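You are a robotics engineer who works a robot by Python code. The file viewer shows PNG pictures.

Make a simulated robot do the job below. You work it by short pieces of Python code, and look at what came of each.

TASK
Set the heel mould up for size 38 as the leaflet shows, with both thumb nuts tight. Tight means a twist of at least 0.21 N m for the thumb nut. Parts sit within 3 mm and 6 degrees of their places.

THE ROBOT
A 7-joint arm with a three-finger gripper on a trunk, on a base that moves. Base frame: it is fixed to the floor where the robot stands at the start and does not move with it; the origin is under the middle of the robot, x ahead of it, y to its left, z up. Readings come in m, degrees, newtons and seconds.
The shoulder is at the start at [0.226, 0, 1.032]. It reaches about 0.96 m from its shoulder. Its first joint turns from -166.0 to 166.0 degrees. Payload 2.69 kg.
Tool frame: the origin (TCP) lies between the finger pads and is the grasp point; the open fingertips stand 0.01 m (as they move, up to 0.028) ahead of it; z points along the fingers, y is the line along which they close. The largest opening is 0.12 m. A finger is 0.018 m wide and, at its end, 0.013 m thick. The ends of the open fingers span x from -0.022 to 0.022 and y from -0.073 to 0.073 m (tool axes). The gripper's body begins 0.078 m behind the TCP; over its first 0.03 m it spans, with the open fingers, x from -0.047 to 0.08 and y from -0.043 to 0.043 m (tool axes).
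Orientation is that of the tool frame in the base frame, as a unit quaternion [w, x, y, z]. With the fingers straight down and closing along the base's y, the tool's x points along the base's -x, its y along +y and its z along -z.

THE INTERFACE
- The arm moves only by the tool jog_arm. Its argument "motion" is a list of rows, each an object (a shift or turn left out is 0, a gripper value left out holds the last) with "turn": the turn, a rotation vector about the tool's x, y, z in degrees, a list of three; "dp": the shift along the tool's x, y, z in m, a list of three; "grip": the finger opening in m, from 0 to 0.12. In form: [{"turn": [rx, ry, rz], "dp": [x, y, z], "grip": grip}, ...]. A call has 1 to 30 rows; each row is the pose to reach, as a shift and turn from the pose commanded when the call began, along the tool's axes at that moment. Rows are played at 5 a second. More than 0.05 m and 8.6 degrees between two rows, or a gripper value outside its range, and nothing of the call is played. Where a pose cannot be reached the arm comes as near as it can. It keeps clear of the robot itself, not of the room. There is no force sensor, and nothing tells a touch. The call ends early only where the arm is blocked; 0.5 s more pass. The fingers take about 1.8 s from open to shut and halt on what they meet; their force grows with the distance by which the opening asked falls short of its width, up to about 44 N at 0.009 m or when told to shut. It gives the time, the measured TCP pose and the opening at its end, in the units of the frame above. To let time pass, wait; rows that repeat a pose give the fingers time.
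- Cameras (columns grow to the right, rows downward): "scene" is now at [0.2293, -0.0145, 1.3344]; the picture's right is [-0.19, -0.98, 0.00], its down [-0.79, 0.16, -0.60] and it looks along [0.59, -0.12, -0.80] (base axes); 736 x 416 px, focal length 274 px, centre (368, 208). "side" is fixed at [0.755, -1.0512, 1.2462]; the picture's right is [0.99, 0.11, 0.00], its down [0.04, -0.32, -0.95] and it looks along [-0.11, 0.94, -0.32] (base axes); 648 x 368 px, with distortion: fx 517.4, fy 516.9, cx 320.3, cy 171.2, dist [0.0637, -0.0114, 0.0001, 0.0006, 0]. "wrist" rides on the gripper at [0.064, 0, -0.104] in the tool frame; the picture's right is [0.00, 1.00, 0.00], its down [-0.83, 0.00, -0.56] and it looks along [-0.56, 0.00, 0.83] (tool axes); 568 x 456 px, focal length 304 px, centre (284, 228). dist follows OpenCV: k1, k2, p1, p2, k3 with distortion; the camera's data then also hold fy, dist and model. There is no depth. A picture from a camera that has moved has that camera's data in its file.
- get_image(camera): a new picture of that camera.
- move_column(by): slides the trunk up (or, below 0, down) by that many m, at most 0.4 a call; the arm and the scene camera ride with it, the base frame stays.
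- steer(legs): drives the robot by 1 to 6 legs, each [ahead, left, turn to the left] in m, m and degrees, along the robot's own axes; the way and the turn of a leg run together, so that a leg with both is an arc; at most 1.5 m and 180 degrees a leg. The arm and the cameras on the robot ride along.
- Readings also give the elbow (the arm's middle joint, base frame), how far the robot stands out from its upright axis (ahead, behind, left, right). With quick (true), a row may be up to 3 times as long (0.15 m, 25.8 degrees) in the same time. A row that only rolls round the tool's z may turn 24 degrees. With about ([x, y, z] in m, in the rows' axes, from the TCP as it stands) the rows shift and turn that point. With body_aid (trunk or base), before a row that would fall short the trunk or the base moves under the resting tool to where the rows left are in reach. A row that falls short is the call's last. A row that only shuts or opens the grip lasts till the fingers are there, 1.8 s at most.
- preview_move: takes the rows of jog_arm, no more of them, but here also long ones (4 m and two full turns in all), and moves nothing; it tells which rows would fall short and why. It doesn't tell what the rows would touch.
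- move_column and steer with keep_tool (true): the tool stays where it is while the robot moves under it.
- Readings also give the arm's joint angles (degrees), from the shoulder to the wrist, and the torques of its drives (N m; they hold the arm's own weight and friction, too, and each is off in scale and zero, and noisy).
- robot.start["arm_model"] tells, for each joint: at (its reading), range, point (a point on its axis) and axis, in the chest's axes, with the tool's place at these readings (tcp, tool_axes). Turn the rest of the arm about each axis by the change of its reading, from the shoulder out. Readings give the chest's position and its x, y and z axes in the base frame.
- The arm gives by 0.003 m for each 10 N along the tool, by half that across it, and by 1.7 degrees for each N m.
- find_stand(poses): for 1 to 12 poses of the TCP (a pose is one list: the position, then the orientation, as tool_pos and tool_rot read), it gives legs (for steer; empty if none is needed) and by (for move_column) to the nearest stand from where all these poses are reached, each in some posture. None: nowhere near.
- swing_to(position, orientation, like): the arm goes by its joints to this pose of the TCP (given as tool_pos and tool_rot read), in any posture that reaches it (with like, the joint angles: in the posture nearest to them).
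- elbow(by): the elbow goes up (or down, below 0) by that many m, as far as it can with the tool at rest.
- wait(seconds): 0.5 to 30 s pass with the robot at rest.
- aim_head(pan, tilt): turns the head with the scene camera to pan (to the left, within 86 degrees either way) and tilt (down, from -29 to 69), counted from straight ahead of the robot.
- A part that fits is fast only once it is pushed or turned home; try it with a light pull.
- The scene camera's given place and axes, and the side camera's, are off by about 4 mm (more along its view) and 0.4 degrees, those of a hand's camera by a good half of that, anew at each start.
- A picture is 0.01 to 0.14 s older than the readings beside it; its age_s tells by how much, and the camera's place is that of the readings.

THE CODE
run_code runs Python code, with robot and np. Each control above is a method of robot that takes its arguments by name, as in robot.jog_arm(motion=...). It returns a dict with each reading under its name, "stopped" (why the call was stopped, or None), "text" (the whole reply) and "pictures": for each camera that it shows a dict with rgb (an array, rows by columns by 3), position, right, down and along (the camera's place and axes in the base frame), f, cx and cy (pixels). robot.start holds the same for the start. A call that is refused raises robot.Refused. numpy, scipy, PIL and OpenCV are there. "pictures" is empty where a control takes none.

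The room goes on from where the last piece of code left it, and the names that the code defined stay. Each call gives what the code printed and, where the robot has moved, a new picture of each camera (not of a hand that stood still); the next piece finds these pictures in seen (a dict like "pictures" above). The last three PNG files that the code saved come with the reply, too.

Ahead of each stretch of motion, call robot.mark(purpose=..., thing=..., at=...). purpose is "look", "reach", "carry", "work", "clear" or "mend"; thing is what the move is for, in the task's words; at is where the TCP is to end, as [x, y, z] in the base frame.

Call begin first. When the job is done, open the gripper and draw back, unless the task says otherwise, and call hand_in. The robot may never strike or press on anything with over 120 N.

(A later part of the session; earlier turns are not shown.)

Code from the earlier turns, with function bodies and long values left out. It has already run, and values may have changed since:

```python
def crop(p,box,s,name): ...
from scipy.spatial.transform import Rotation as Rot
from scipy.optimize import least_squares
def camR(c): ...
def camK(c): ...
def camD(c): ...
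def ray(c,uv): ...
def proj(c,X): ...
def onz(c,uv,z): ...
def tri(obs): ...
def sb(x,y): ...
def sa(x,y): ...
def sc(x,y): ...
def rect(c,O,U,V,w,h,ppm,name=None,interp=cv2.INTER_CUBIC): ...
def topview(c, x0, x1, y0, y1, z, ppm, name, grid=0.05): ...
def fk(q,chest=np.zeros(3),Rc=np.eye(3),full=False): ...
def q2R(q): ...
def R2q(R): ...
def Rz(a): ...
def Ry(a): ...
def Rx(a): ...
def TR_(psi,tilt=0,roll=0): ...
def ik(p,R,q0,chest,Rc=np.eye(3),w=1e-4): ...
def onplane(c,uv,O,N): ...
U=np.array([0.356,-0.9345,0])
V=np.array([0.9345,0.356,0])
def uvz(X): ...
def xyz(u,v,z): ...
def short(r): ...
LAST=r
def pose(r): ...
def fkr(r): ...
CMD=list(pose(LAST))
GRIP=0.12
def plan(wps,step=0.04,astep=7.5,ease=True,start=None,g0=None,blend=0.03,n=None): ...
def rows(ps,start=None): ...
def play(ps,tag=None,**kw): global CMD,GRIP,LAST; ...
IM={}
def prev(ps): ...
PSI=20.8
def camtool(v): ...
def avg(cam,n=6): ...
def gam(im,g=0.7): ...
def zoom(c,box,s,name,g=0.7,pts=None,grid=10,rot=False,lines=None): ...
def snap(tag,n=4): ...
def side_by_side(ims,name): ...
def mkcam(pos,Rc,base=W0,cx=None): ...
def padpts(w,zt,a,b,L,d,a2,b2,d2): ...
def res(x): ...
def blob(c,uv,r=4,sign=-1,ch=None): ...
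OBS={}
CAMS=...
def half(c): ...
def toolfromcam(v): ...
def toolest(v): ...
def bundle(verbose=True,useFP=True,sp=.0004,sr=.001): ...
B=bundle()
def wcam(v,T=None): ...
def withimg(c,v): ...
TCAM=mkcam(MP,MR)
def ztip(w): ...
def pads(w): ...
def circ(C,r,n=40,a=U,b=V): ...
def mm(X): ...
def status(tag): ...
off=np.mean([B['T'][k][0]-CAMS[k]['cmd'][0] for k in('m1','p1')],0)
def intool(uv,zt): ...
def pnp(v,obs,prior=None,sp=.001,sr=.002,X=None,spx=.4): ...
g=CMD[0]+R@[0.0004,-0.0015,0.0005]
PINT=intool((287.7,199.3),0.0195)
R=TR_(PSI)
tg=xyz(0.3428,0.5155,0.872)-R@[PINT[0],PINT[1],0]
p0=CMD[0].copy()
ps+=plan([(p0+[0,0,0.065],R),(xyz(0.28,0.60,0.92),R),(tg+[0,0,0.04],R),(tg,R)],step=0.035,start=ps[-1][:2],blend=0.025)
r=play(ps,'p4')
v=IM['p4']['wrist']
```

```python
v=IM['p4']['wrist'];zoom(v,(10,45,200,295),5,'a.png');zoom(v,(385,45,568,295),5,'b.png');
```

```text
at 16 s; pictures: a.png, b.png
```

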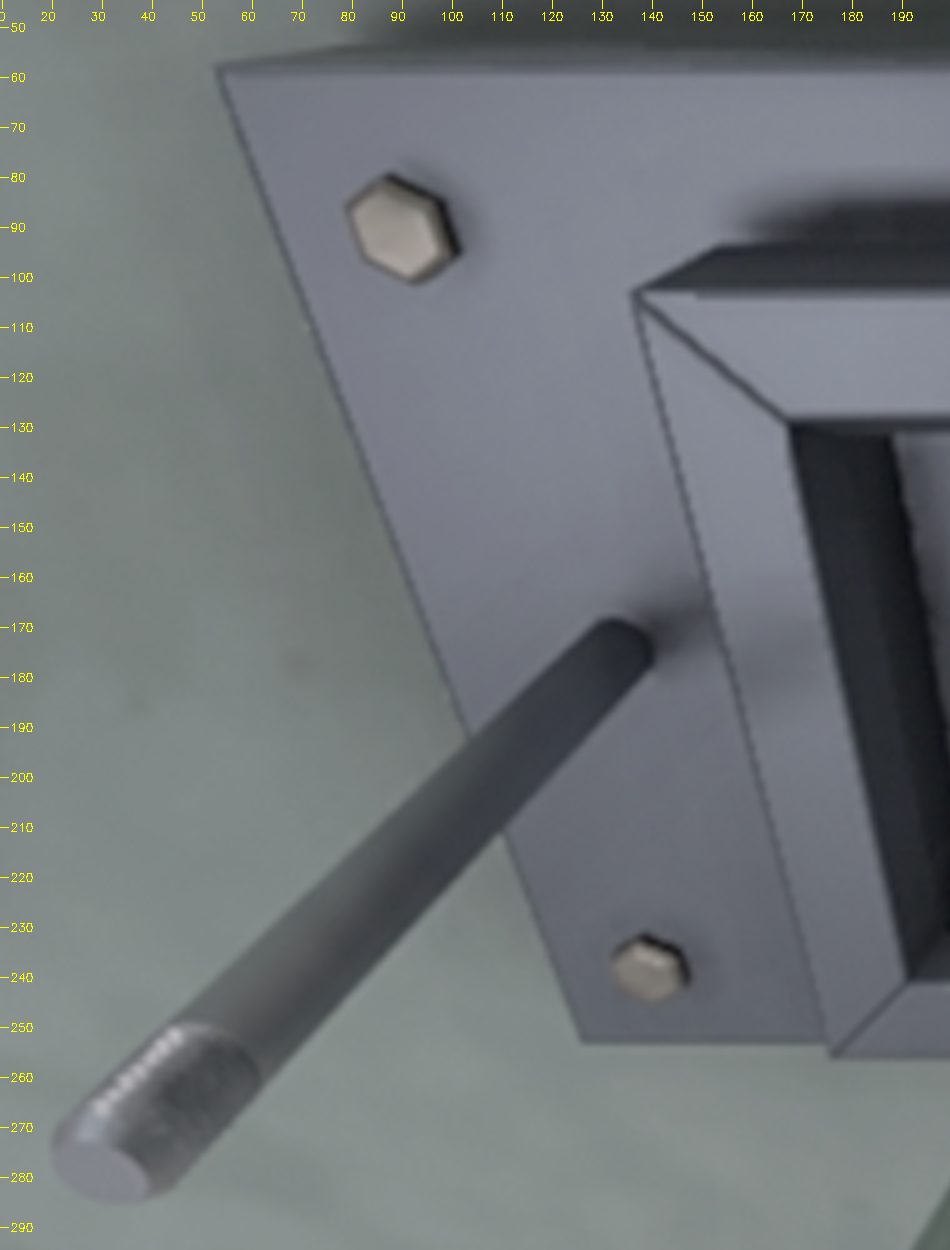

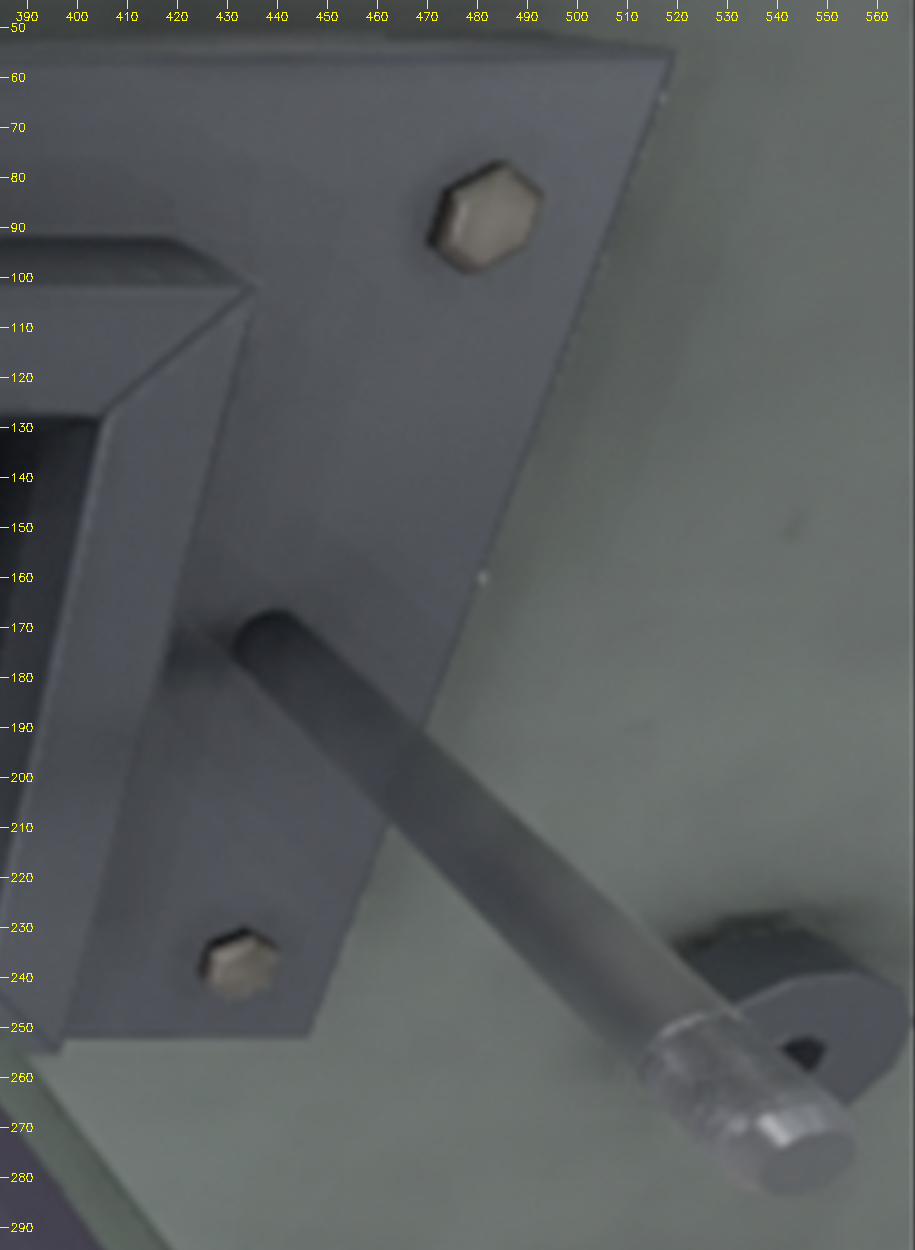

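```python
for k in('m1','p1'): CAMS[k]['cmd']=(CAMS[k]['cmd'][0]+off,CAMS[k]['cmd'][1])
def toolest(v):
    L=[toolfromcam(v),pose(v['rd'])]
    if 'cmd' in v: L.append(v['cmd'])
    return np.mean([l[0] for l in L],0),Rot.from_matrix([l[1] for l in L]).mean().as_matrix()
CAMS['p4']=IM['p4']['wrist']
OBS['p4']=dict(cFR=(52.5,58),cFL=(519.7,55),cBR=(126,253.3),cBL=(446.3,252.2),oFR=(135.8,103),oFL=(435.7,101.8),oBR=(175.7,256.3),oBL=(396.7,255.3),iFR=(167.5,129),iFL=(404.8,128),iBR=(191,241),bFR=(89.5,90.7),bFL=(483,88.3),bBR=(139,239),bBL=(432.8,238),sR=(30,279),sL=(544.8,277.2),ch=(286,171.7),fR=(133.5,174),fL=(438.5,172.5))
OBS['m1'].update(fR=(191.8,164.5),fL=(383.8,163.3))
OBS['p2'].pop('d1');OBS['p2'].pop('d2')
B=bundle(sp=.0005,sr=.0013)
MP,MR=B['mp'],B['mR'];CS,CD=B['cam']['scene'],B['cam']['side'];TCAM=mkcam(MP,MR)
for n,X in B['X'].items(): print(n,mm(X),end='; ')
print()
for k in B['T']:
    if 'cmd' in CAMS[k]: print(k,mm(B['T'][k][0]-CAMS[k]['cmd'][0]),np.round(np.degrees(uvz(Rot.from_matrix(B['T'][k][1]@CAMS[k]['cmd'][1].T).as_rotvec())),2))
p,R=B['T']['p4'];v=IM['p4']['wrist']
a=intool((287.7,199.3),0.0195);b=intool((288.3,217),0.004);print(a,b,mm(p+R@a),mm(p+R@b))
C=np.mean([B['X'][n] for n in('cFR','cFL','cBR','cBL','fR','fL','oFR','oFL','oBR','oBL')],0);print('centre',mm(C))
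bot=a+[0,0,0.02]
side_by_side([zoom(v,(260,150,320,230),12,None,g=.45,lines=[proj(TCAM,circ(a,.0062,a=np.eye(3)[0],b=np.eye(3)[1])),proj(TCAM,circ(bot,.0055,a=np.eye(3)[0],b=np.eye(3)[1])),(proj(B['cam']['p4'],circ([C[0],C[1],.82],.0068)),(255,0,0))]),
 zoom(IM['p4']['side'],(285,205,315,230),25,None,lines=[proj(CD,circ(p+R@bot,.0055)),(proj(CD,circ([C[0],C[1],.82],.0068)),(255,0,0))])],'a.png')
```

```text
mount [ 0.068  -0.0014 -0.1065] rot [ 0.2024  0.1101 -0.1179] sd [0.6106 0.2223 1.1576 1.6454 1.5332 1.0476] 
pads [ 9.9829 13.0988 27.897   8.6871 12.7784 45.3614 -0.0708  8.3389 12.7774  1.6904 -1.2096  1.8531]
m1 [ 0.2 -0.  -0.2] [ 0.    0.09 -0.02] rms 0.13 []
p1 [-0.   0.  -0.2] [ 0.01  0.   -0.01] rms 0.1 []
side [-2.5 -0.8 -2.8] [ 0.12 -0.09 -0.15] rms 0.16 []
scene [  5.2   5.6 -10.1] [ 0.26 -0.04  0.08] rms 0.17 []
w0 [-0.1  0.1 -0. ] [0.   0.   0.02] rms 0.13 []
w1 [ 0.4 -0.3  0.1] [-0.01 -0.06 -0.06] rms 0.12 []
p2 [0.1 0.  0.7] [-0.03 -0.03  0.01] rms 0.08 []
p4 [-0.6  0.1 -0.2] [-0.01 -0.01  0.04] rms 0.1 []
bBL [249.5 559.  821.9]; bBR [436.7 560.8 821.3]; bFL [249.5 471.6 821. ]; bFR [437.5 473.2 821.1]; be1 [510.3 741.7 806.9]; be2 [507.6 765.8 806.9]; br1 [562.3 527.5 807.1]; br2 [584.3 518.1 807.2]; cBL [234.9 573.5 818.2]; cBR [450.1 574.7 818.9]; cFL [236.2 457.9 818.2]; cFR [450.7 459.7 819.3]; ch [343.2 515.7 818.8]; d1 [192.2 675.7 839.1]; d2 [242.2 675.9 839.7]; dp [291.9 676.3 828.4]; fL [257.3 515.6 819.1]; fR [428.6 516.5 820.3]; h1 [225.3 755.7 824.3]; h2 [275.2 756.  824.3]; h3 [298.2 756.2 824.3]; h4 [324.4 756.5 824.3]; h5 [347.4 756.6 824.4]; h6 [397.4 756.8 824.3]; iBL [289.4 547.2 840.1]; iBR [396.2 547.3 841.5]; iFL [290.6 484.7 841.2]; iFR [396.1 485.2 842.2]; nf [161.8 581.5 813.2]; nn [120.  479.4 813.3]; oBL [277.8 559.4 839. ];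 oBR [407.2 559.  841.1]; oFL [279.6 473.6 840.6]; oFR [407.7 474.5 841. ]; pBL [210.7 782.6 824.8]; pBR [413.9 784.  825. ]; pFL [210.3 727.8 824. ]; pFR [413.  730.1 823.5]; pinb [141.9 675.1 821.6]; pint [141.8 675.3 837.1]; rBR [467.3 693.6 811.1]; rFL [116.9 657.9 810.5]; rFR [466.6 660.7 809.9]; sL [256.4 516.9 902.6]; sR [429.2 517.3 903.7]; 
m1 [-0.1  0.1 -0.3] [-0.15  0.21  0.1 ]
p1 [ 0.   0.  -0.4] [ 0.1  -0.01  0.02]
p2 [-0.9 -0.1  1. ] [0.13 0.03 0.1 ]
p4 [-0.2 -0.7 -0.2] [0.07 0.05 0.12]
[-0.0007  0.0006  0.0195] [-0.0008  0.0007  0.004 ] [342.6 514.9 852.3] [342.5 515.  867.8]
centre [343.  516.4 827.6]
at 16 s; pictures: a.png
```

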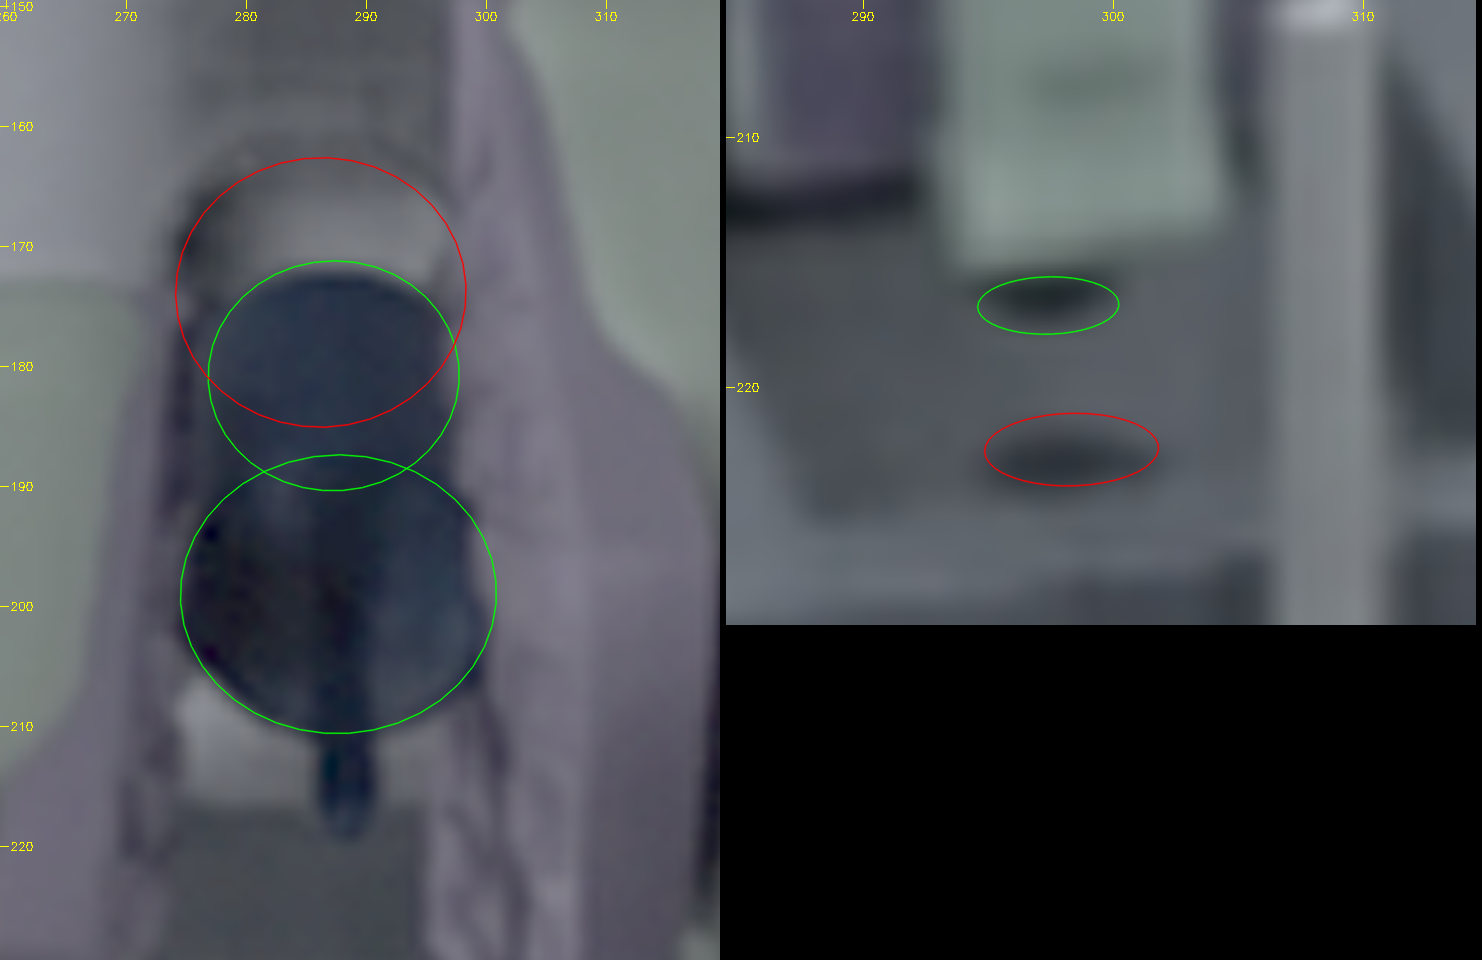

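```python
R=CMD[1];p0=CMD[0]+xyz(0.0005,0.0011,0)
def atz(p,z): return np.array([p[0],p[1],z])
robot.mark(purpose='carry',thing='core pin',at=[float(x) for x in atz(p0,0.8508)])
r=play([(atz(p0,z),R,GRIP) for z in(0.867,0.863,0.860,0.857,0.854,0.852,0.8508)],'p5');status('p5')
v=IM['p5']['wrist']
def mobs(v,T=None,names=('bFR','bFL','bBR','bBL'),rad=None):
    c=wcam(v,T or toolest(v));o={}
    for n in names:
        X=B['X'][n];uv=proj(c,X)[0];d=(X-c['position'])@c['along']
        if 12<uv[0]<556 and 12<uv[1]<350: o[n]=blob(v,uv,0.0062*c['f']/d,1,ch=0)
    return o
o=mobs(v);T=pnp(v,o,toolest(v))
side_by_side([zoom(v,(260,150,320,230),12,None,g=.45,lines=[proj(TCAM,circ(a,.0062,a=np.eye(3)[0],b=np.eye(3)[1])),(proj(wcam(v,T),circ([C[0],C[1],.819],.0068)),(255,0,0))]),zoom(IM['p5']['side'],(275,195,325,235),18,None)],'a.png')
```

```text
t 17.1 pos [ 0.6045 -0.1379  0.8498] err mm [-0.1 -0.2 -1. ] rot err [ 0.13 -0.09  0.07] w 0.0117 
  q [-74.0, 96.0, 82.7, 135.4, 80.7, 90.8, 117.7] tq [1.46, 12.04, -9.55, -0.81, -0.12, 0.36, -0.02] chest z 1.0327
p5 cam in meas tool [ 0.0635 -0.0012 -0.1055] in cmd [ 0.0639 -0.0016 -0.1043]  [ 0.0074 -0.001   0.005  -0.5575]
tool(cam) uvz [344.6 514.6 850.9] cmd [343.9 515.9 850.8] meas [344.1 515.8 849.8] rot-cmd [0.18 0.1  0.15]
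pnp [343.8 514.8 850.9] d [-0.4 -0.6  0.4] drot [ 0.22 -0.02 -0.11] res [-0.2 -1.2 -1.1  0.3  0.6  0.7  1.3  0.4]
at 17 s; pictures: scene, wrist, side, a.png
```

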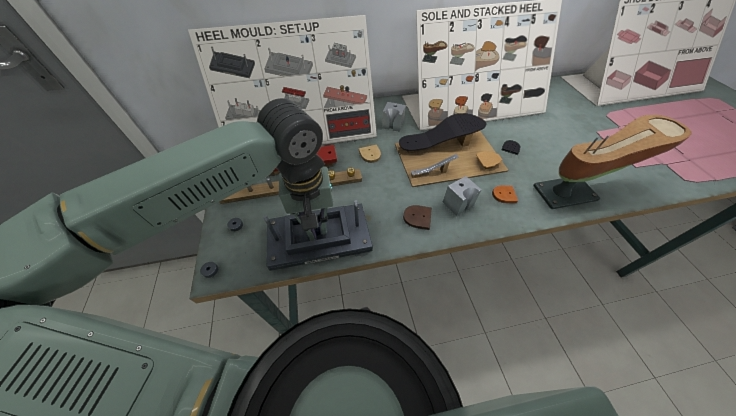

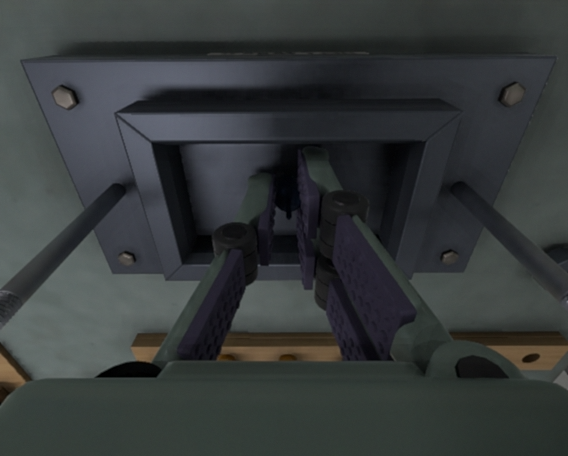

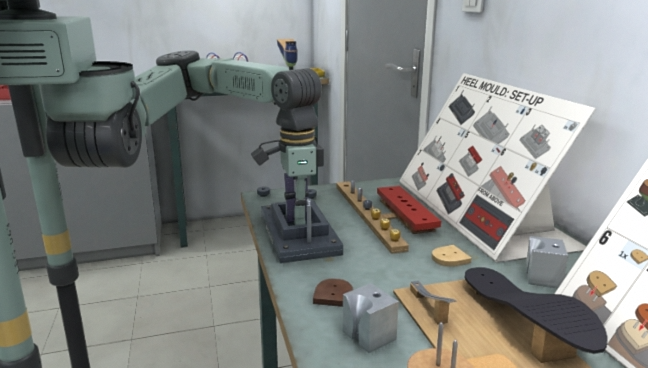

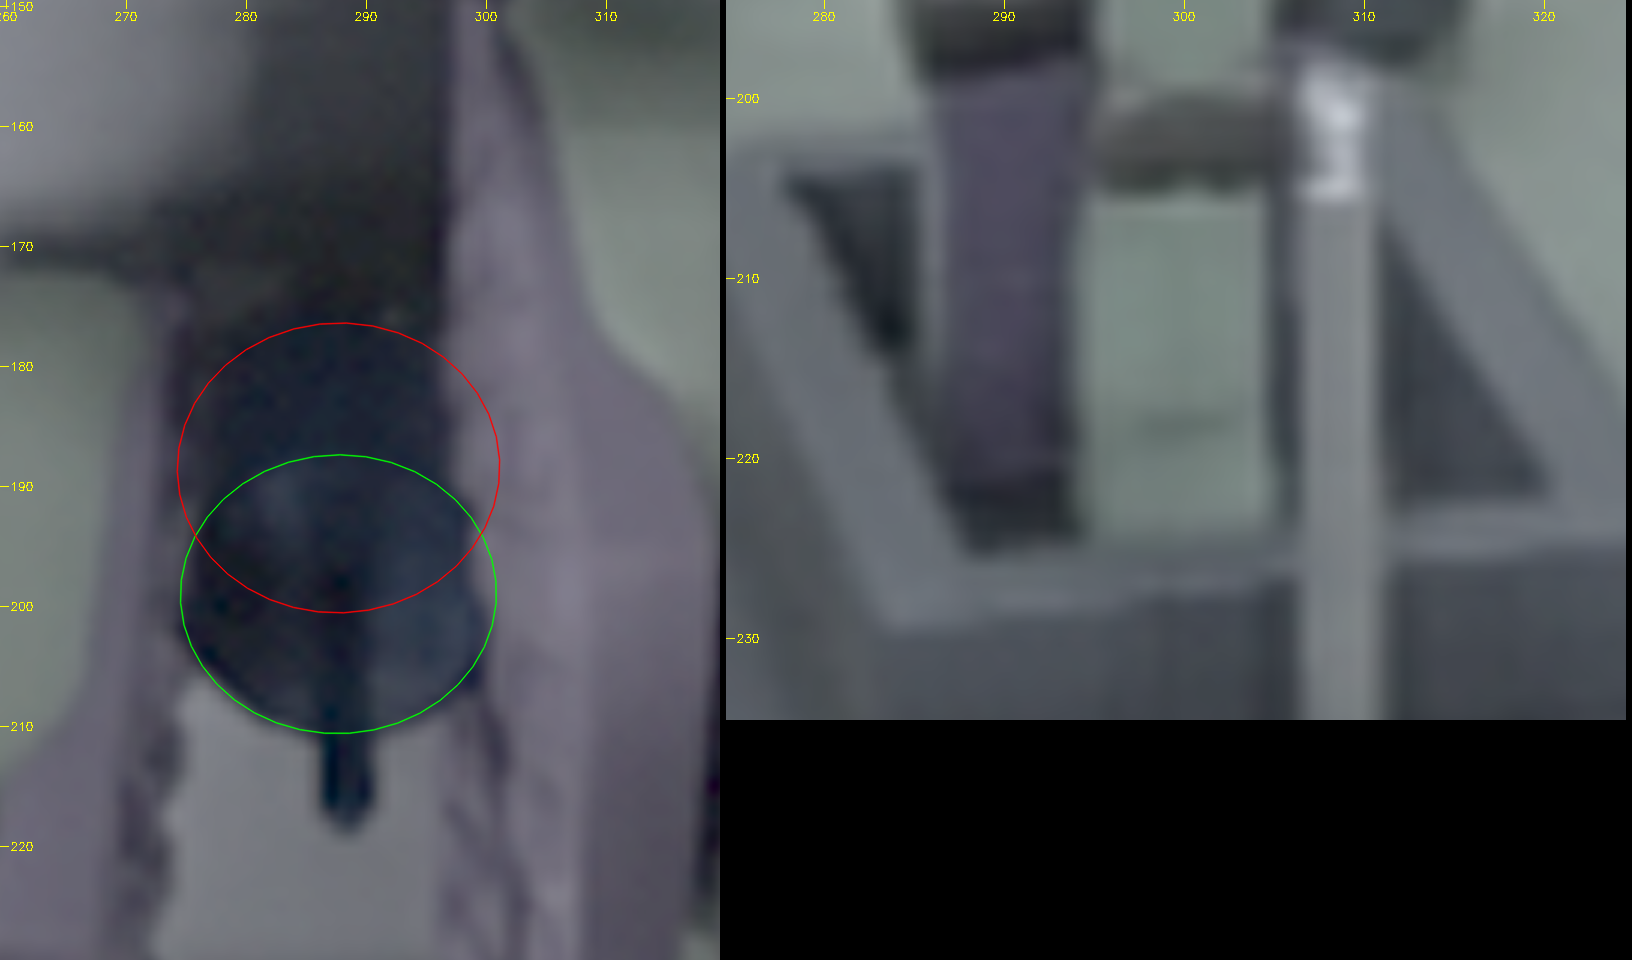

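```python
sc_=IM['p1']['scene'];sd_=IM['p1']['side']
side_by_side([zoom(sc_,(365,85,425,145),13,None),zoom(sd_,(510,225,585,295),11,None)],'a.png')
side_by_side([zoom(sc_,(435,168,490,222),14,None),zoom(sd_,(335,275,405,358),11,None)],'b.png')
zoom(sc_,(350,0,440,145),8,'c.png');
```

```text
at 17 s; pictures: a.png, b.png, c.png
```

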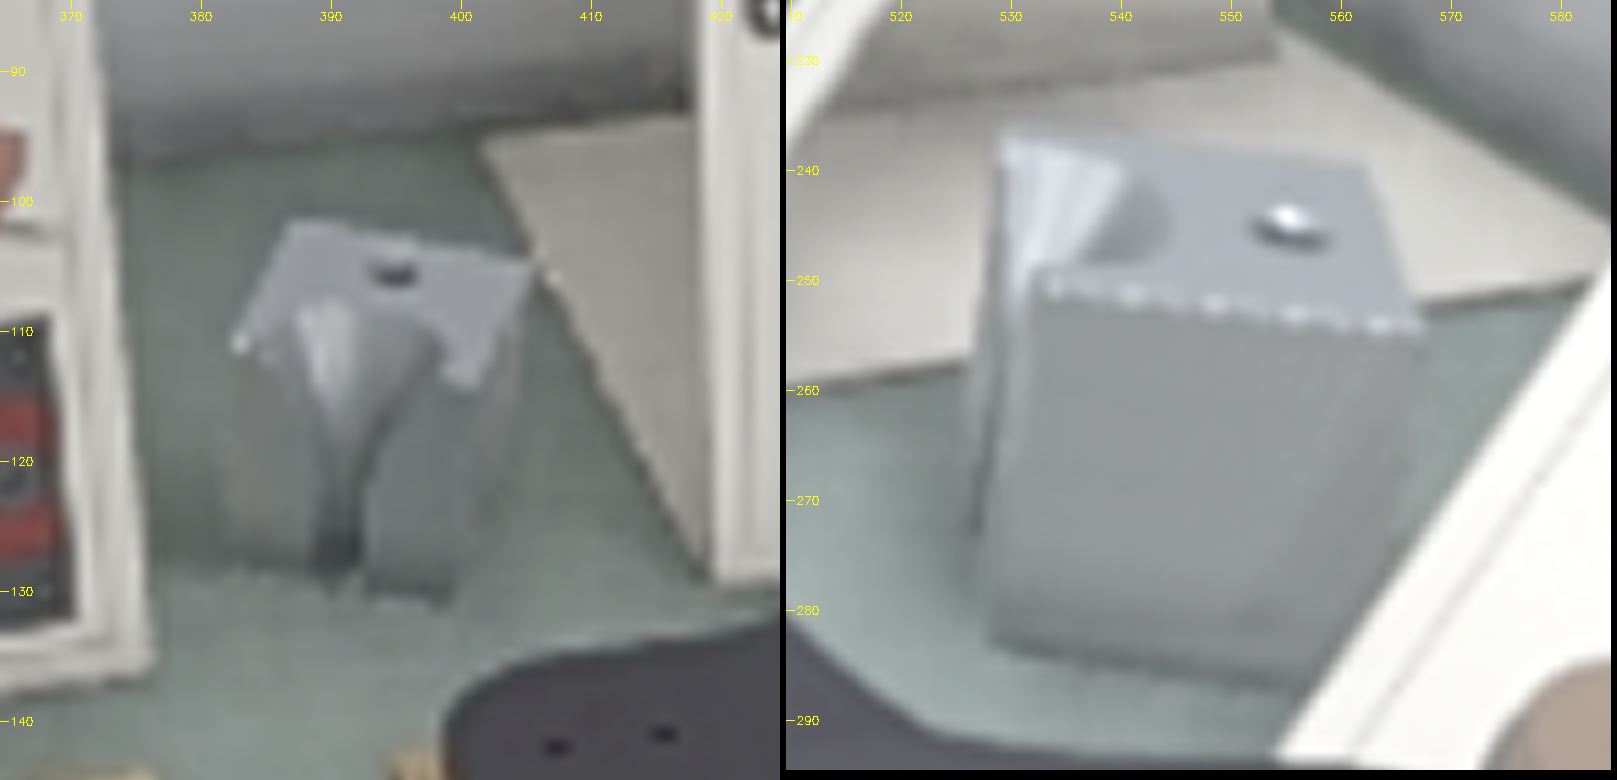

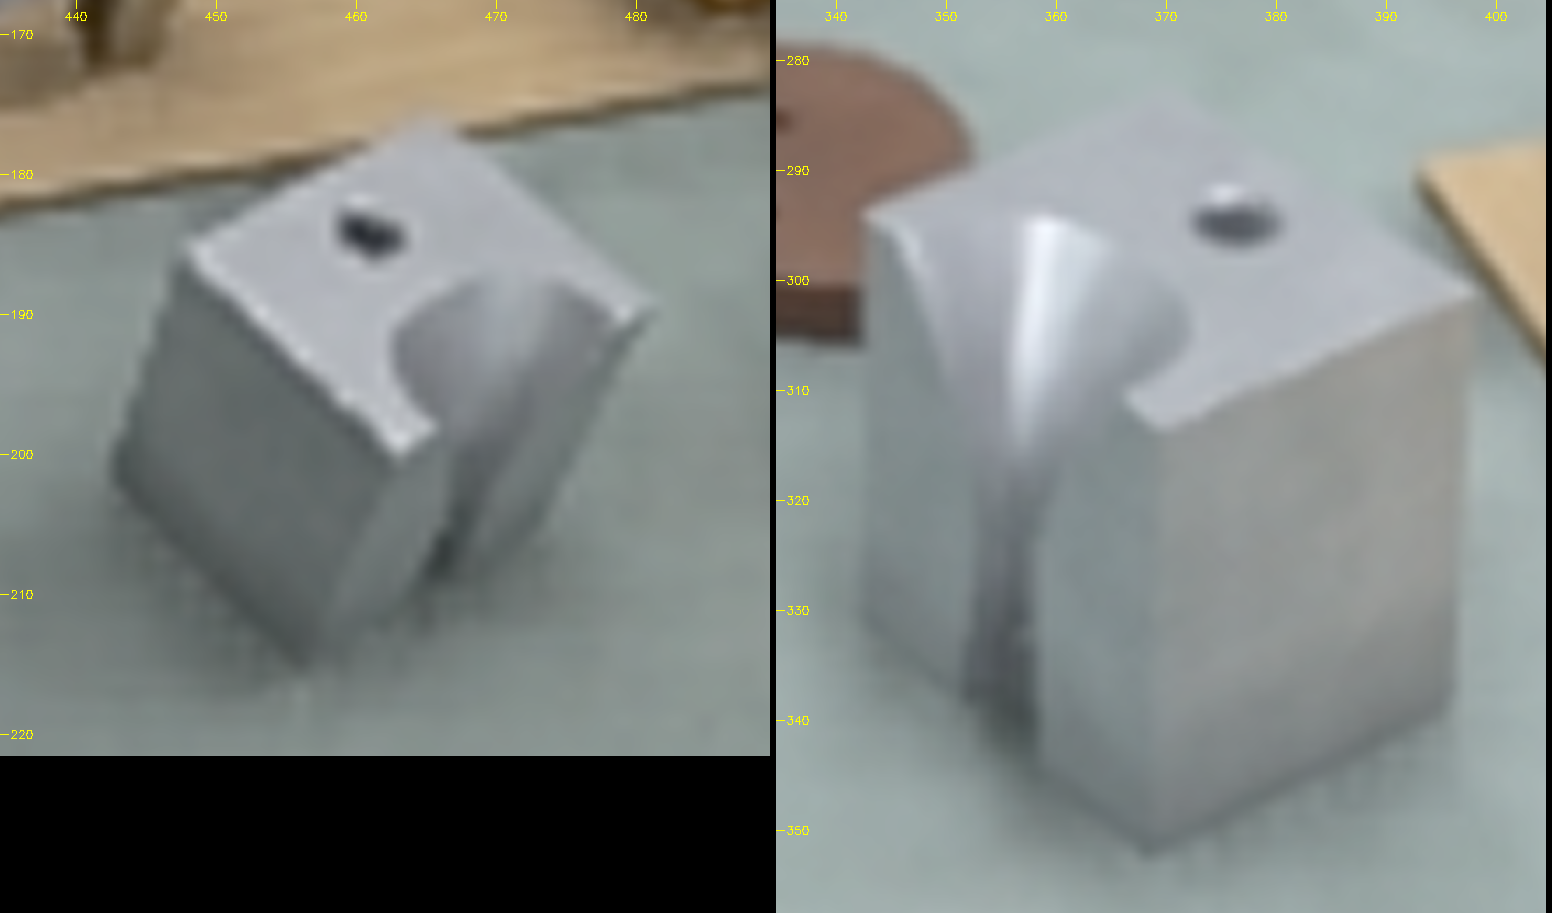

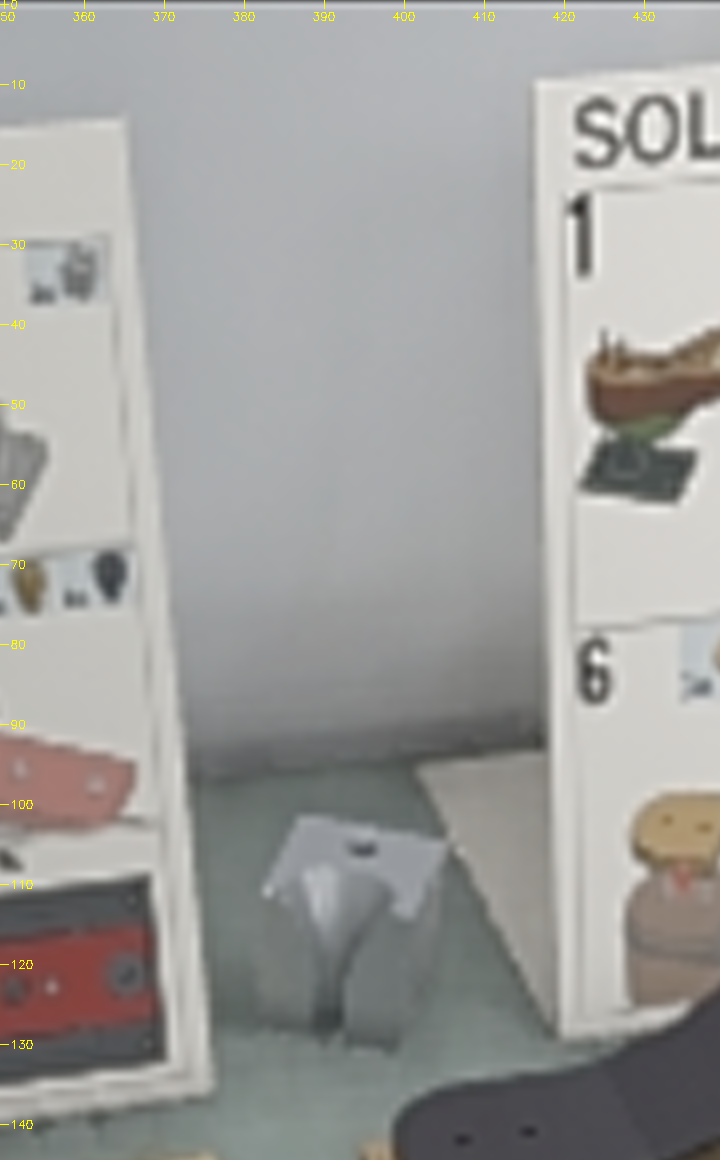

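```python
def t2(a,b): 
    X,e=tri([(CS,a),(CD,b)]);return X,e
HB={};HA={}
for n,a_,b_ in[('c1',(382.3,111.3),(529,236.2)),('b1',(386.8,101.3),(562.2,239.3)),('b2',(405.5,104.7),(567.5,254.3)),('c2',(401.2,114.7),(532,250.3)),('hole',(394.8,105.1),(555.4,245)),('c2bot',(399.3,130.8),(528,283))]:
    X,e=t2(a_,b_);HB[n]=X;print('B',n,mm(X),e)
for n,a_,b_ in[('c1',(463.2,200.4),(342.4,294)),('b1',(447.3,185.3),(370,282.7)),('b2',(465.5,175.5),(398,301.2)),('c2',(481.5,189.3),(370,313.7)),('hole',(461,184),(376.3,294.2)),('c1bot',(456.3,215.3),(342.5,331.5))]:
    X,e=t2(a_,b_);HA[n]=X;print('A',n,mm(X),e)
def halfpose(H):
    c=(H['c1']+H['c2']+H['b1']+H['b2'])/4;n=(H['c1']+H['c2']-H['b1']-H['b2'])/2;w=(H['c2']+H['b2']-H['c1']-H['b1'])/2
    print('centre',c,mm(c),'len',np.linalg.norm(n),np.linalg.norm(w),'normal ang',np.degrees(np.arctan2(n[1],n[0])),np.degrees(np.arctan2(w[1],w[0]))-90);return c
cB=halfpose(HB);cA=halfpose(HA)
L1t,e=t2((365.3,14.2),(595,107.6));L1b,e2=t2((376.2,136.3),(495,259.5));print('leaf1',mm(L1t),e,mm(L1b),e2)
# left edge of leaflet 2 = intersection of the two planes through the cameras
def edge3(c1,a1,a2,c2,b1,b2):
    n=np.cross(ray(c2,b1),ray(c2,b2));return [onplane(c1,q,c2['position'],n) for q in(a1,a2)]
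L2=edge3(CS,(416.3,9.5),(419.2,129.3),CD,(554.3,293),(617.5,199.5));print('leaf2',[mm(x) for x in L2])
print('foot2',mm(onz(CS,(401.5,95.7),.80)),'wall',mm(onz(CS,(385,95.5),.798)),mm(onz(CS,(410,93),.798)))
ch=np.array(LAST['chest position']);Rc=np.array(LAST['chest axes']).T
for tilt in(0,10,15,20,25):
    g=np.array([cB[0],cB[1],0.865]);Rg=TR_(-7,tilt)
    q,e=ik(g,Rg,np.array([-25,100,90,50,80,90,160.]),ch,Rc);print(tilt,np.round(q),round(e,4))
    ps=plan([(CMD[0]+[0,0,.12],CMD[1]),(g+[-.1,0,.12],Rg),(g+[0,0,.06],Rg),(g,Rg)]);prev(ps)
```

```text
B c1 [567.6 864.5 854.5] [array([-0. , -0.2]), array([-0.2,  0.2])]
B b1 [591.9 908.7 855.6] [array([ 0. , -0.1]), array([-0. ,  0.1])]
B b2 [641.2 879.  857. ] [array([ 0. , -0.1]), array([-0.1,  0.2])]
B c2 [615.8 835.5 856.3] [array([-0. , -0.2]), array([-0.2,  0.2])]
B hole [609.5 882.4 857.2] [array([ 0., -0.]), array([ 0., -0.])]
B c2bot [616.3 836.5 798.5] [array([0. , 0.1]), array([ 0.2, -0.2])]
A c1 [663.5 509.6 856.3] [array([ 0. , -0.1]), array([-0.1,  0. ])]
A b1 [645.4 556.3 856.7] [array([0.1, 0.3]), array([ 0.3, -0.3])]
A b2 [698.2 576.5 856.6] [array([0.1, 0.2]), array([ 0.3, -0.3])]
A c2 [716.2 530.5 856.6] [array([0., 0.]), array([ 0., -0.])]
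A hole [676.9 553.7 857.5] [array([0. , 0.1]), array([ 0.1, -0.1])]
A c1bot [664.5 510.4 797.4] [array([0.1, 0.1]), array([ 0.2, -0.2])]
centre [ 1.0298 -0.2541  0.8558] [604.1 871.9 855.8] len 0.05043734715470237 0.05693743530009981 normal ang 171.3272100818645 -190.2124351585488
centre [ 0.75   -0.4428  0.8565] [680.8 543.2 856.5] len 0.049778028486106934 0.05663108781627055 normal ang -137.8009801054037 -137.79265673866422
leaf1 [ 540.5  974.4 1061.8] [array([ 0., -0.]), array([ 0., -0.])] [541.6 823.3 801.9] [array([-0. , -0.3]), array([-0.3,  0.4])]
leaf2 [array([ 674.2,  976.3, 1062.9]), array([675.6, 828. , 801.8])]
foot2 [ 673.6 1015.8  800. ] wall [ 619.5 1031.4  798. ] [ 708.2 1029.3  798. ]
0 [  2.  95.  88.  32.  90.  94. 172.] 0.0163
18 would fall short: row 15, 16, 17, 18 (row 15: joint 7 at its end (1 is at the shoulder); short by 0.018 m and 0.0 degrees; no clear posture reaches the last pose from here; it does with the base 0.1 m ahead and 0.0 to the left; it does with the tool turned by [-2.0, -15.0, 0.0] degrees about the base axes; with body_aid the robot looks for a place from which the rows are in reach)
10 [ -6.  97.  93.  46.  85.  83. 167.] 0.0
18 every row is in reach
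15 [-11.  97.  93.  56.  87.  78. 162.] 0.0
18 every row is in reach
20 [-15.  97.  92.  63.  91.  73. 158.] 0.0
18 every row is in reach
25 [-18.  96.  91.  70.  95.  68. 154.] 0.0
18 every row is in reach
at 17 s; pictures: scene, wrist, side
```

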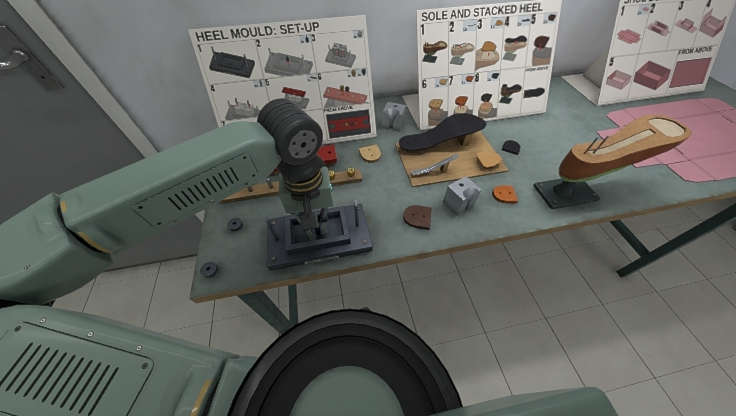

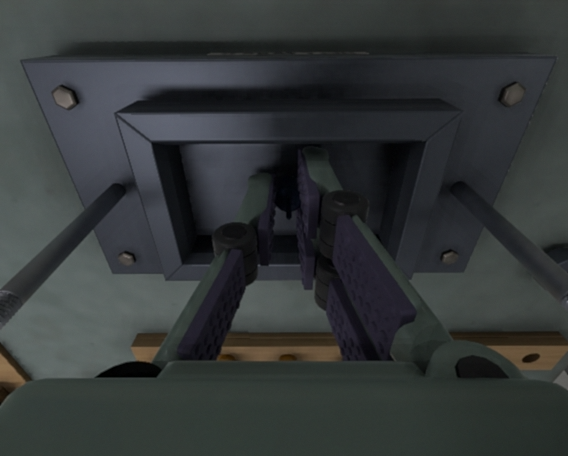

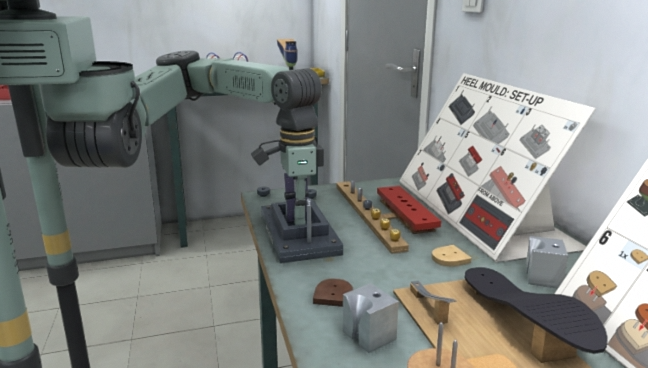

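```python
ex,ey,ez=np.eye(3)
def onx(uv,x): return onplane(TCAM,uv,np.array([x,0,0]),ex)
print('left knuckle face',[np.round(onx(q,0.0105)*1e3,1) for q in[(191,236),(212,221),(212,246),(234,235)]])
print('right knuckle face',[np.round(onx(q,0.0235)*1e3,1) for q in[(391,202),(365,189),(366,213),(342,203)]])
print('right finger outer',[np.round(onx(q,0.0215)*1e3,1) for q in[(343.5,150),(346,162),(361,188)]])
def handpts(w):
    zt=ztip(w);P_=[]
    for s,xs in((1,(-.0235,0,.0235)),(-1,(-.0105,.0105))):
        for x in xs:
            for t in np.linspace(0,2*np.pi,12): P_.append((x,s*(w/2+.0165+.009*np.cos(t)),zt-.048+.009*np.sin(t)))
            for f in np.linspace(0,1,6):
                P_.append((x*.92,s*(w/2+.013+.008*f),zt-.04*f));P_.append((x*.92,s*(w/2),zt-.04*f))
                P_.append((x*(1+.25*f),s*((w/2+.023)*(1-f)+.041*f),(zt-.048)*(1-f)-.078*f))
    for x in np.linspace(-.047,.047,7):
        for y in(-.043,0,.043):
            for z in(-.078,-.11,-.15): P_.append((x,y,z))
    for y in(-.018,.018):
        for x,z in((.06,-.097),(.08,-.108),(.092,-.125)): P_.append((x,y,z))
    return np.array(P_)
def leafclear(X):
    q=np.stack([X@U,X@V,X[:,2]],1);dn=((0.824+(q[:,2]-0.802)*0.58)-q[:,1])*0.866
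    dn=np.where(dn<0,np.minimum(dn+.003,0),dn)
    return np.hypot(np.clip(q[:,0]-0.541,0,None),dn).min(),np.hypot(np.clip(0.675-q[:,0],0,None),dn).min()
PSB=-9.3
for tilt in(12,15,20):
  for dx in(0,-.005,-.009):
    for w in(.064,.07):
        Rg=TR_(PSB,tilt);g=np.array([cB[0],cB[1],0.859])+TR_(PSB)[:,0]*dx
        print(tilt,dx,w,np.round(np.min([leafclear(handpts(w)@Rg.T+g+[0,0,h]) for h in(0,.01,.02,.04,.06)],0)*1e3,1))
```

```text
left knuckle face [array([ 10.5, -31.5, -26. ]), array([ 10.5, -26.4, -17. ]), array([ 10.5, -23.6, -31.4]), array([ 10.5, -17.5, -25.4])]
right knuckle face [array([ 23.5,  31. , -26.4]), array([ 23.5,  25.1, -17.8]), array([ 23.5,  22. , -32.8]), array([ 23.5,  16.1, -27.1])]
right finger outer [array([21.5, 25.2, 24.4]), array([21.5, 23.9, 10.3]), array([ 21.5,  25.1, -13.1])]
12 0 0.064 [ 0.3 22.9]
12 0 0.07 [ 0.  20.6]
12 -0.005 0.064 [ 2.1 20.1]
12 -0.005 0.07 [ 0.4 17.9]
12 -0.009 0.064 [ 4.8 17.2]
12 -0.009 0.07 [ 2.1 15.5]
15 0 0.064 [ 0.  22.9]
15 0 0.07 [ 0.  20.7]
15 -0.005 0.064 [ 1.6 20.4]
15 -0.005 0.07 [ 0.4 17.9]
15 -0.009 0.064 [ 4.2 18.1]
15 -0.009 0.07 [ 1.5 15.8]
20 0 0.064 [ 0.  22.9]
20 0 0.07 [ 0.  20.5]
20 -0.005 0.064 [ 1.  20.4]
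20 -0.005 0.07 [ 0.4 18. ]
20 -0.009 0.064 [ 3.4 18.4]
20 -0.009 0.07 [ 0.7 16. ]
at 17 s; pictures: none, as the robot has not moved
```

```python
def handpts(w):
    zt=ztip(w);P_=[]
    for s,xs in((1,(-.0235,0,.0235)),(-1,(-.0105,.0105))):
        for x in xs:
            for t in np.linspace(0,2*np.pi,12): P_.append((x,s*(w/2+.011+.0085*np.cos(t)),zt-.053+.0085*np.sin(t)))
            for f in np.linspace(0,1,6):
                P_.append((x*.92,s*(w/2+.013),zt-.045*f));P_.append((x*.92,s*(w/2),zt-.045*f))
                P_.append((x*(1+.25*f),s*((w/2+.018)*(1-f)+.041*f),(zt-.053)*(1-f)-.078*f))
    for x in np.linspace(-.047,.047,7):
        for y in(-.043,0,.043):
            for z in(-.078,-.11,-.15): P_.append((x,y,z))
    for y in(-.018,.018):
        for x,z in((.06,-.097),(.08,-.108),(.092,-.125)): P_.append((x,y,z))
    return np.array(P_)
R=CMD[1];p0=CMD[0].copy()
robot.mark(purpose='clear',thing='core pin',at=[float(x) for x in atz(p0,0.92)])
ps=[(p0,R,0.014),(p0,R,0.020),(p0+[0,0,.004],R,0.024),(p0+[0,0,.018],R,0.026),(p0+[0,0,.042],R,0.028),(p0+[0,0,.072],R,0.03)]
r=play(ps,'p6')
RB=TR_(PSB,15);gB=np.array([cB[0],cB[1],0.859])+TR_(PSB)[:,0]*(-0.006)
pre=gB+[0,0,0.075]-V*0.015
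v=IM['p6']['wrist'];zoom(v,(200,90,370,240),7,'a.png',g=.55);
ps=plan([(CMD[0]+[0,0,.04]+V*.02,CMD[1],0.035),(xyz(0.50,0.72,0.975),TR_(2,9),0.06),(pre,RB,0.07)],step=0.04);prev(ps)
print(np.min([leafclear(handpts(g)@R_.T+p) for p,R_,g in ps],0))
```

```text
t 19.3 pos [ 0.6045 -0.1386  0.9224] err mm [-0.1 -0.9 -0.4] rot err [0.2  0.15 0.18] w 0.03 
  q [-73.7, 100.6, 72.2, 131.9, 70.1, 96.0, 118.6] tq [1.57, 12.02, -9.12, -1.85, 0.03, 0.28, -0.09] chest z 1.0327
p6 cam in meas tool [ 0.0625 -0.     -0.1049] in cmd [ 0.0628 -0.0015 -0.1046]  [ 0.0062 -0.002   0.0051 -0.5548]
14 every row is in reach
[0.0192 0.0364]
at 19 s; pictures: scene, wrist, side, a.png
```

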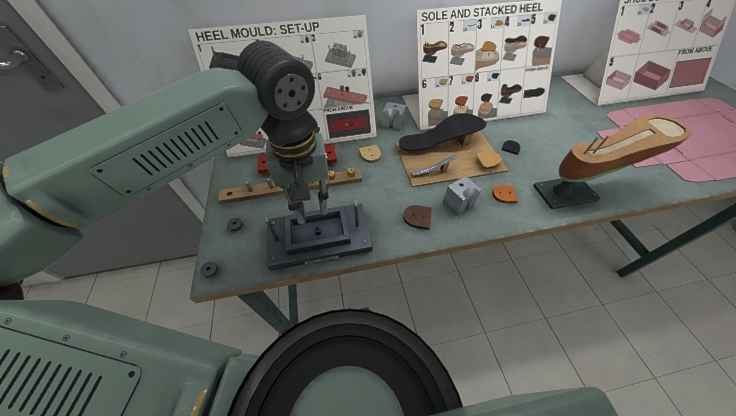

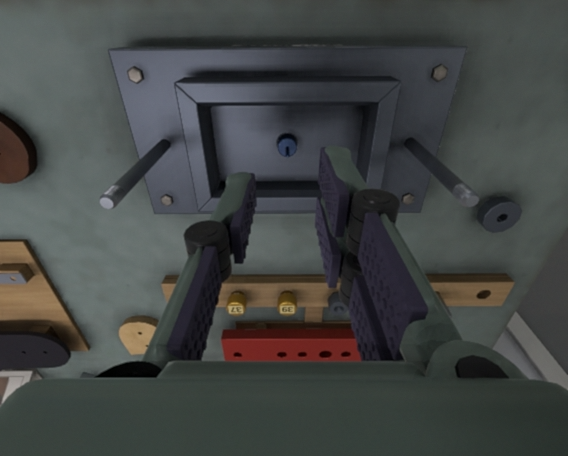

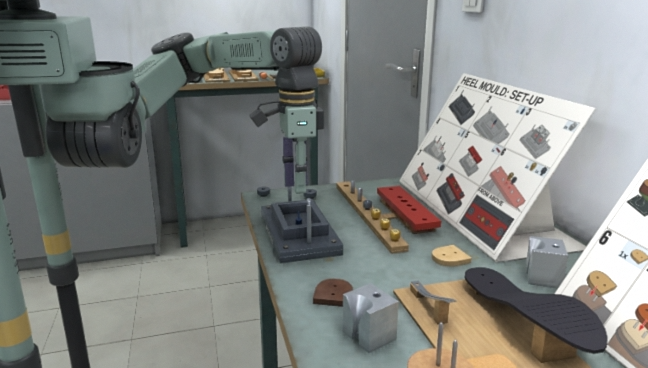

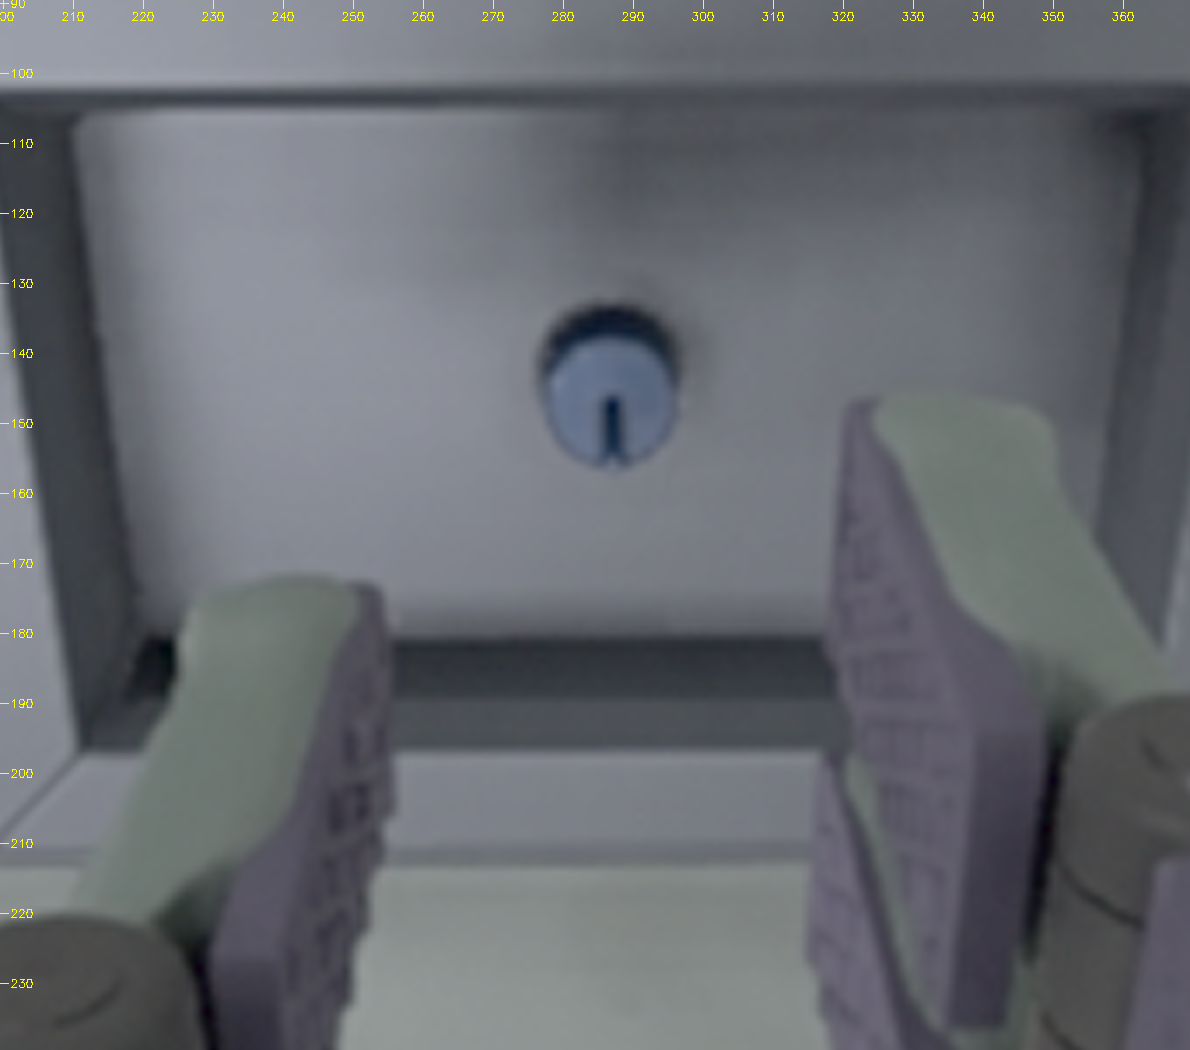

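```python
robot.mark(purpose='reach',thing='mould half (far one)',at=[float(x) for x in gB])
r=play(ps,'b1');status('b1')
v=IM['b1']['wrist'];c=wcam(v,toolest(v))
def boxlines(cen,ang,L=0.05,W=0.056,H=0.058):
    n=Rz(ang)[:,0];w=Rz(ang)[:,1];top=[cen+s*n*L/2+t*w*W/2 for s,t in((1,-1),(-1,-1),(-1,1),(1,1),(1,-1))];bot=[p-[0,0,H] for p in top]
    return [np.array(top),np.array(bot)]+[np.array([top[i],bot[i]]) for i in range(4)]
zoom(v,(130,20,440,260),5,'a.png',g=.8,lines=[proj(c,l) for l in boxlines(cB,170.7)]);
```

```text
t 23.0 pos [ 1.0215 -0.2581  0.9322] err mm [-0.3  2.3 -1.8] rot err [ 0.08  0.   -0.06] w 0.0695 
  q [-10.6, 100.0, 85.5, 55.0, 88.3, 84.9, 164.7] tq [1.84, 23.97, -9.22, 0.14, 0.17, -0.02, -0.12] chest z 1.0327
b1 cam in meas tool [ 0.0634 -0.0017 -0.1038] in cmd [ 0.0644  0.0005 -0.1023]  [ 0.0035  0.0003  0.0017 -0.5559]
tool(cam) uvz [605.5 861.4 931.5] cmd [607.1 862.1 934. ] meas [604.8 862.7 932.2] rot-cmd [ 0.08  0.   -0.06]
at 23 s; pictures: scene, wrist, side, a.png
```

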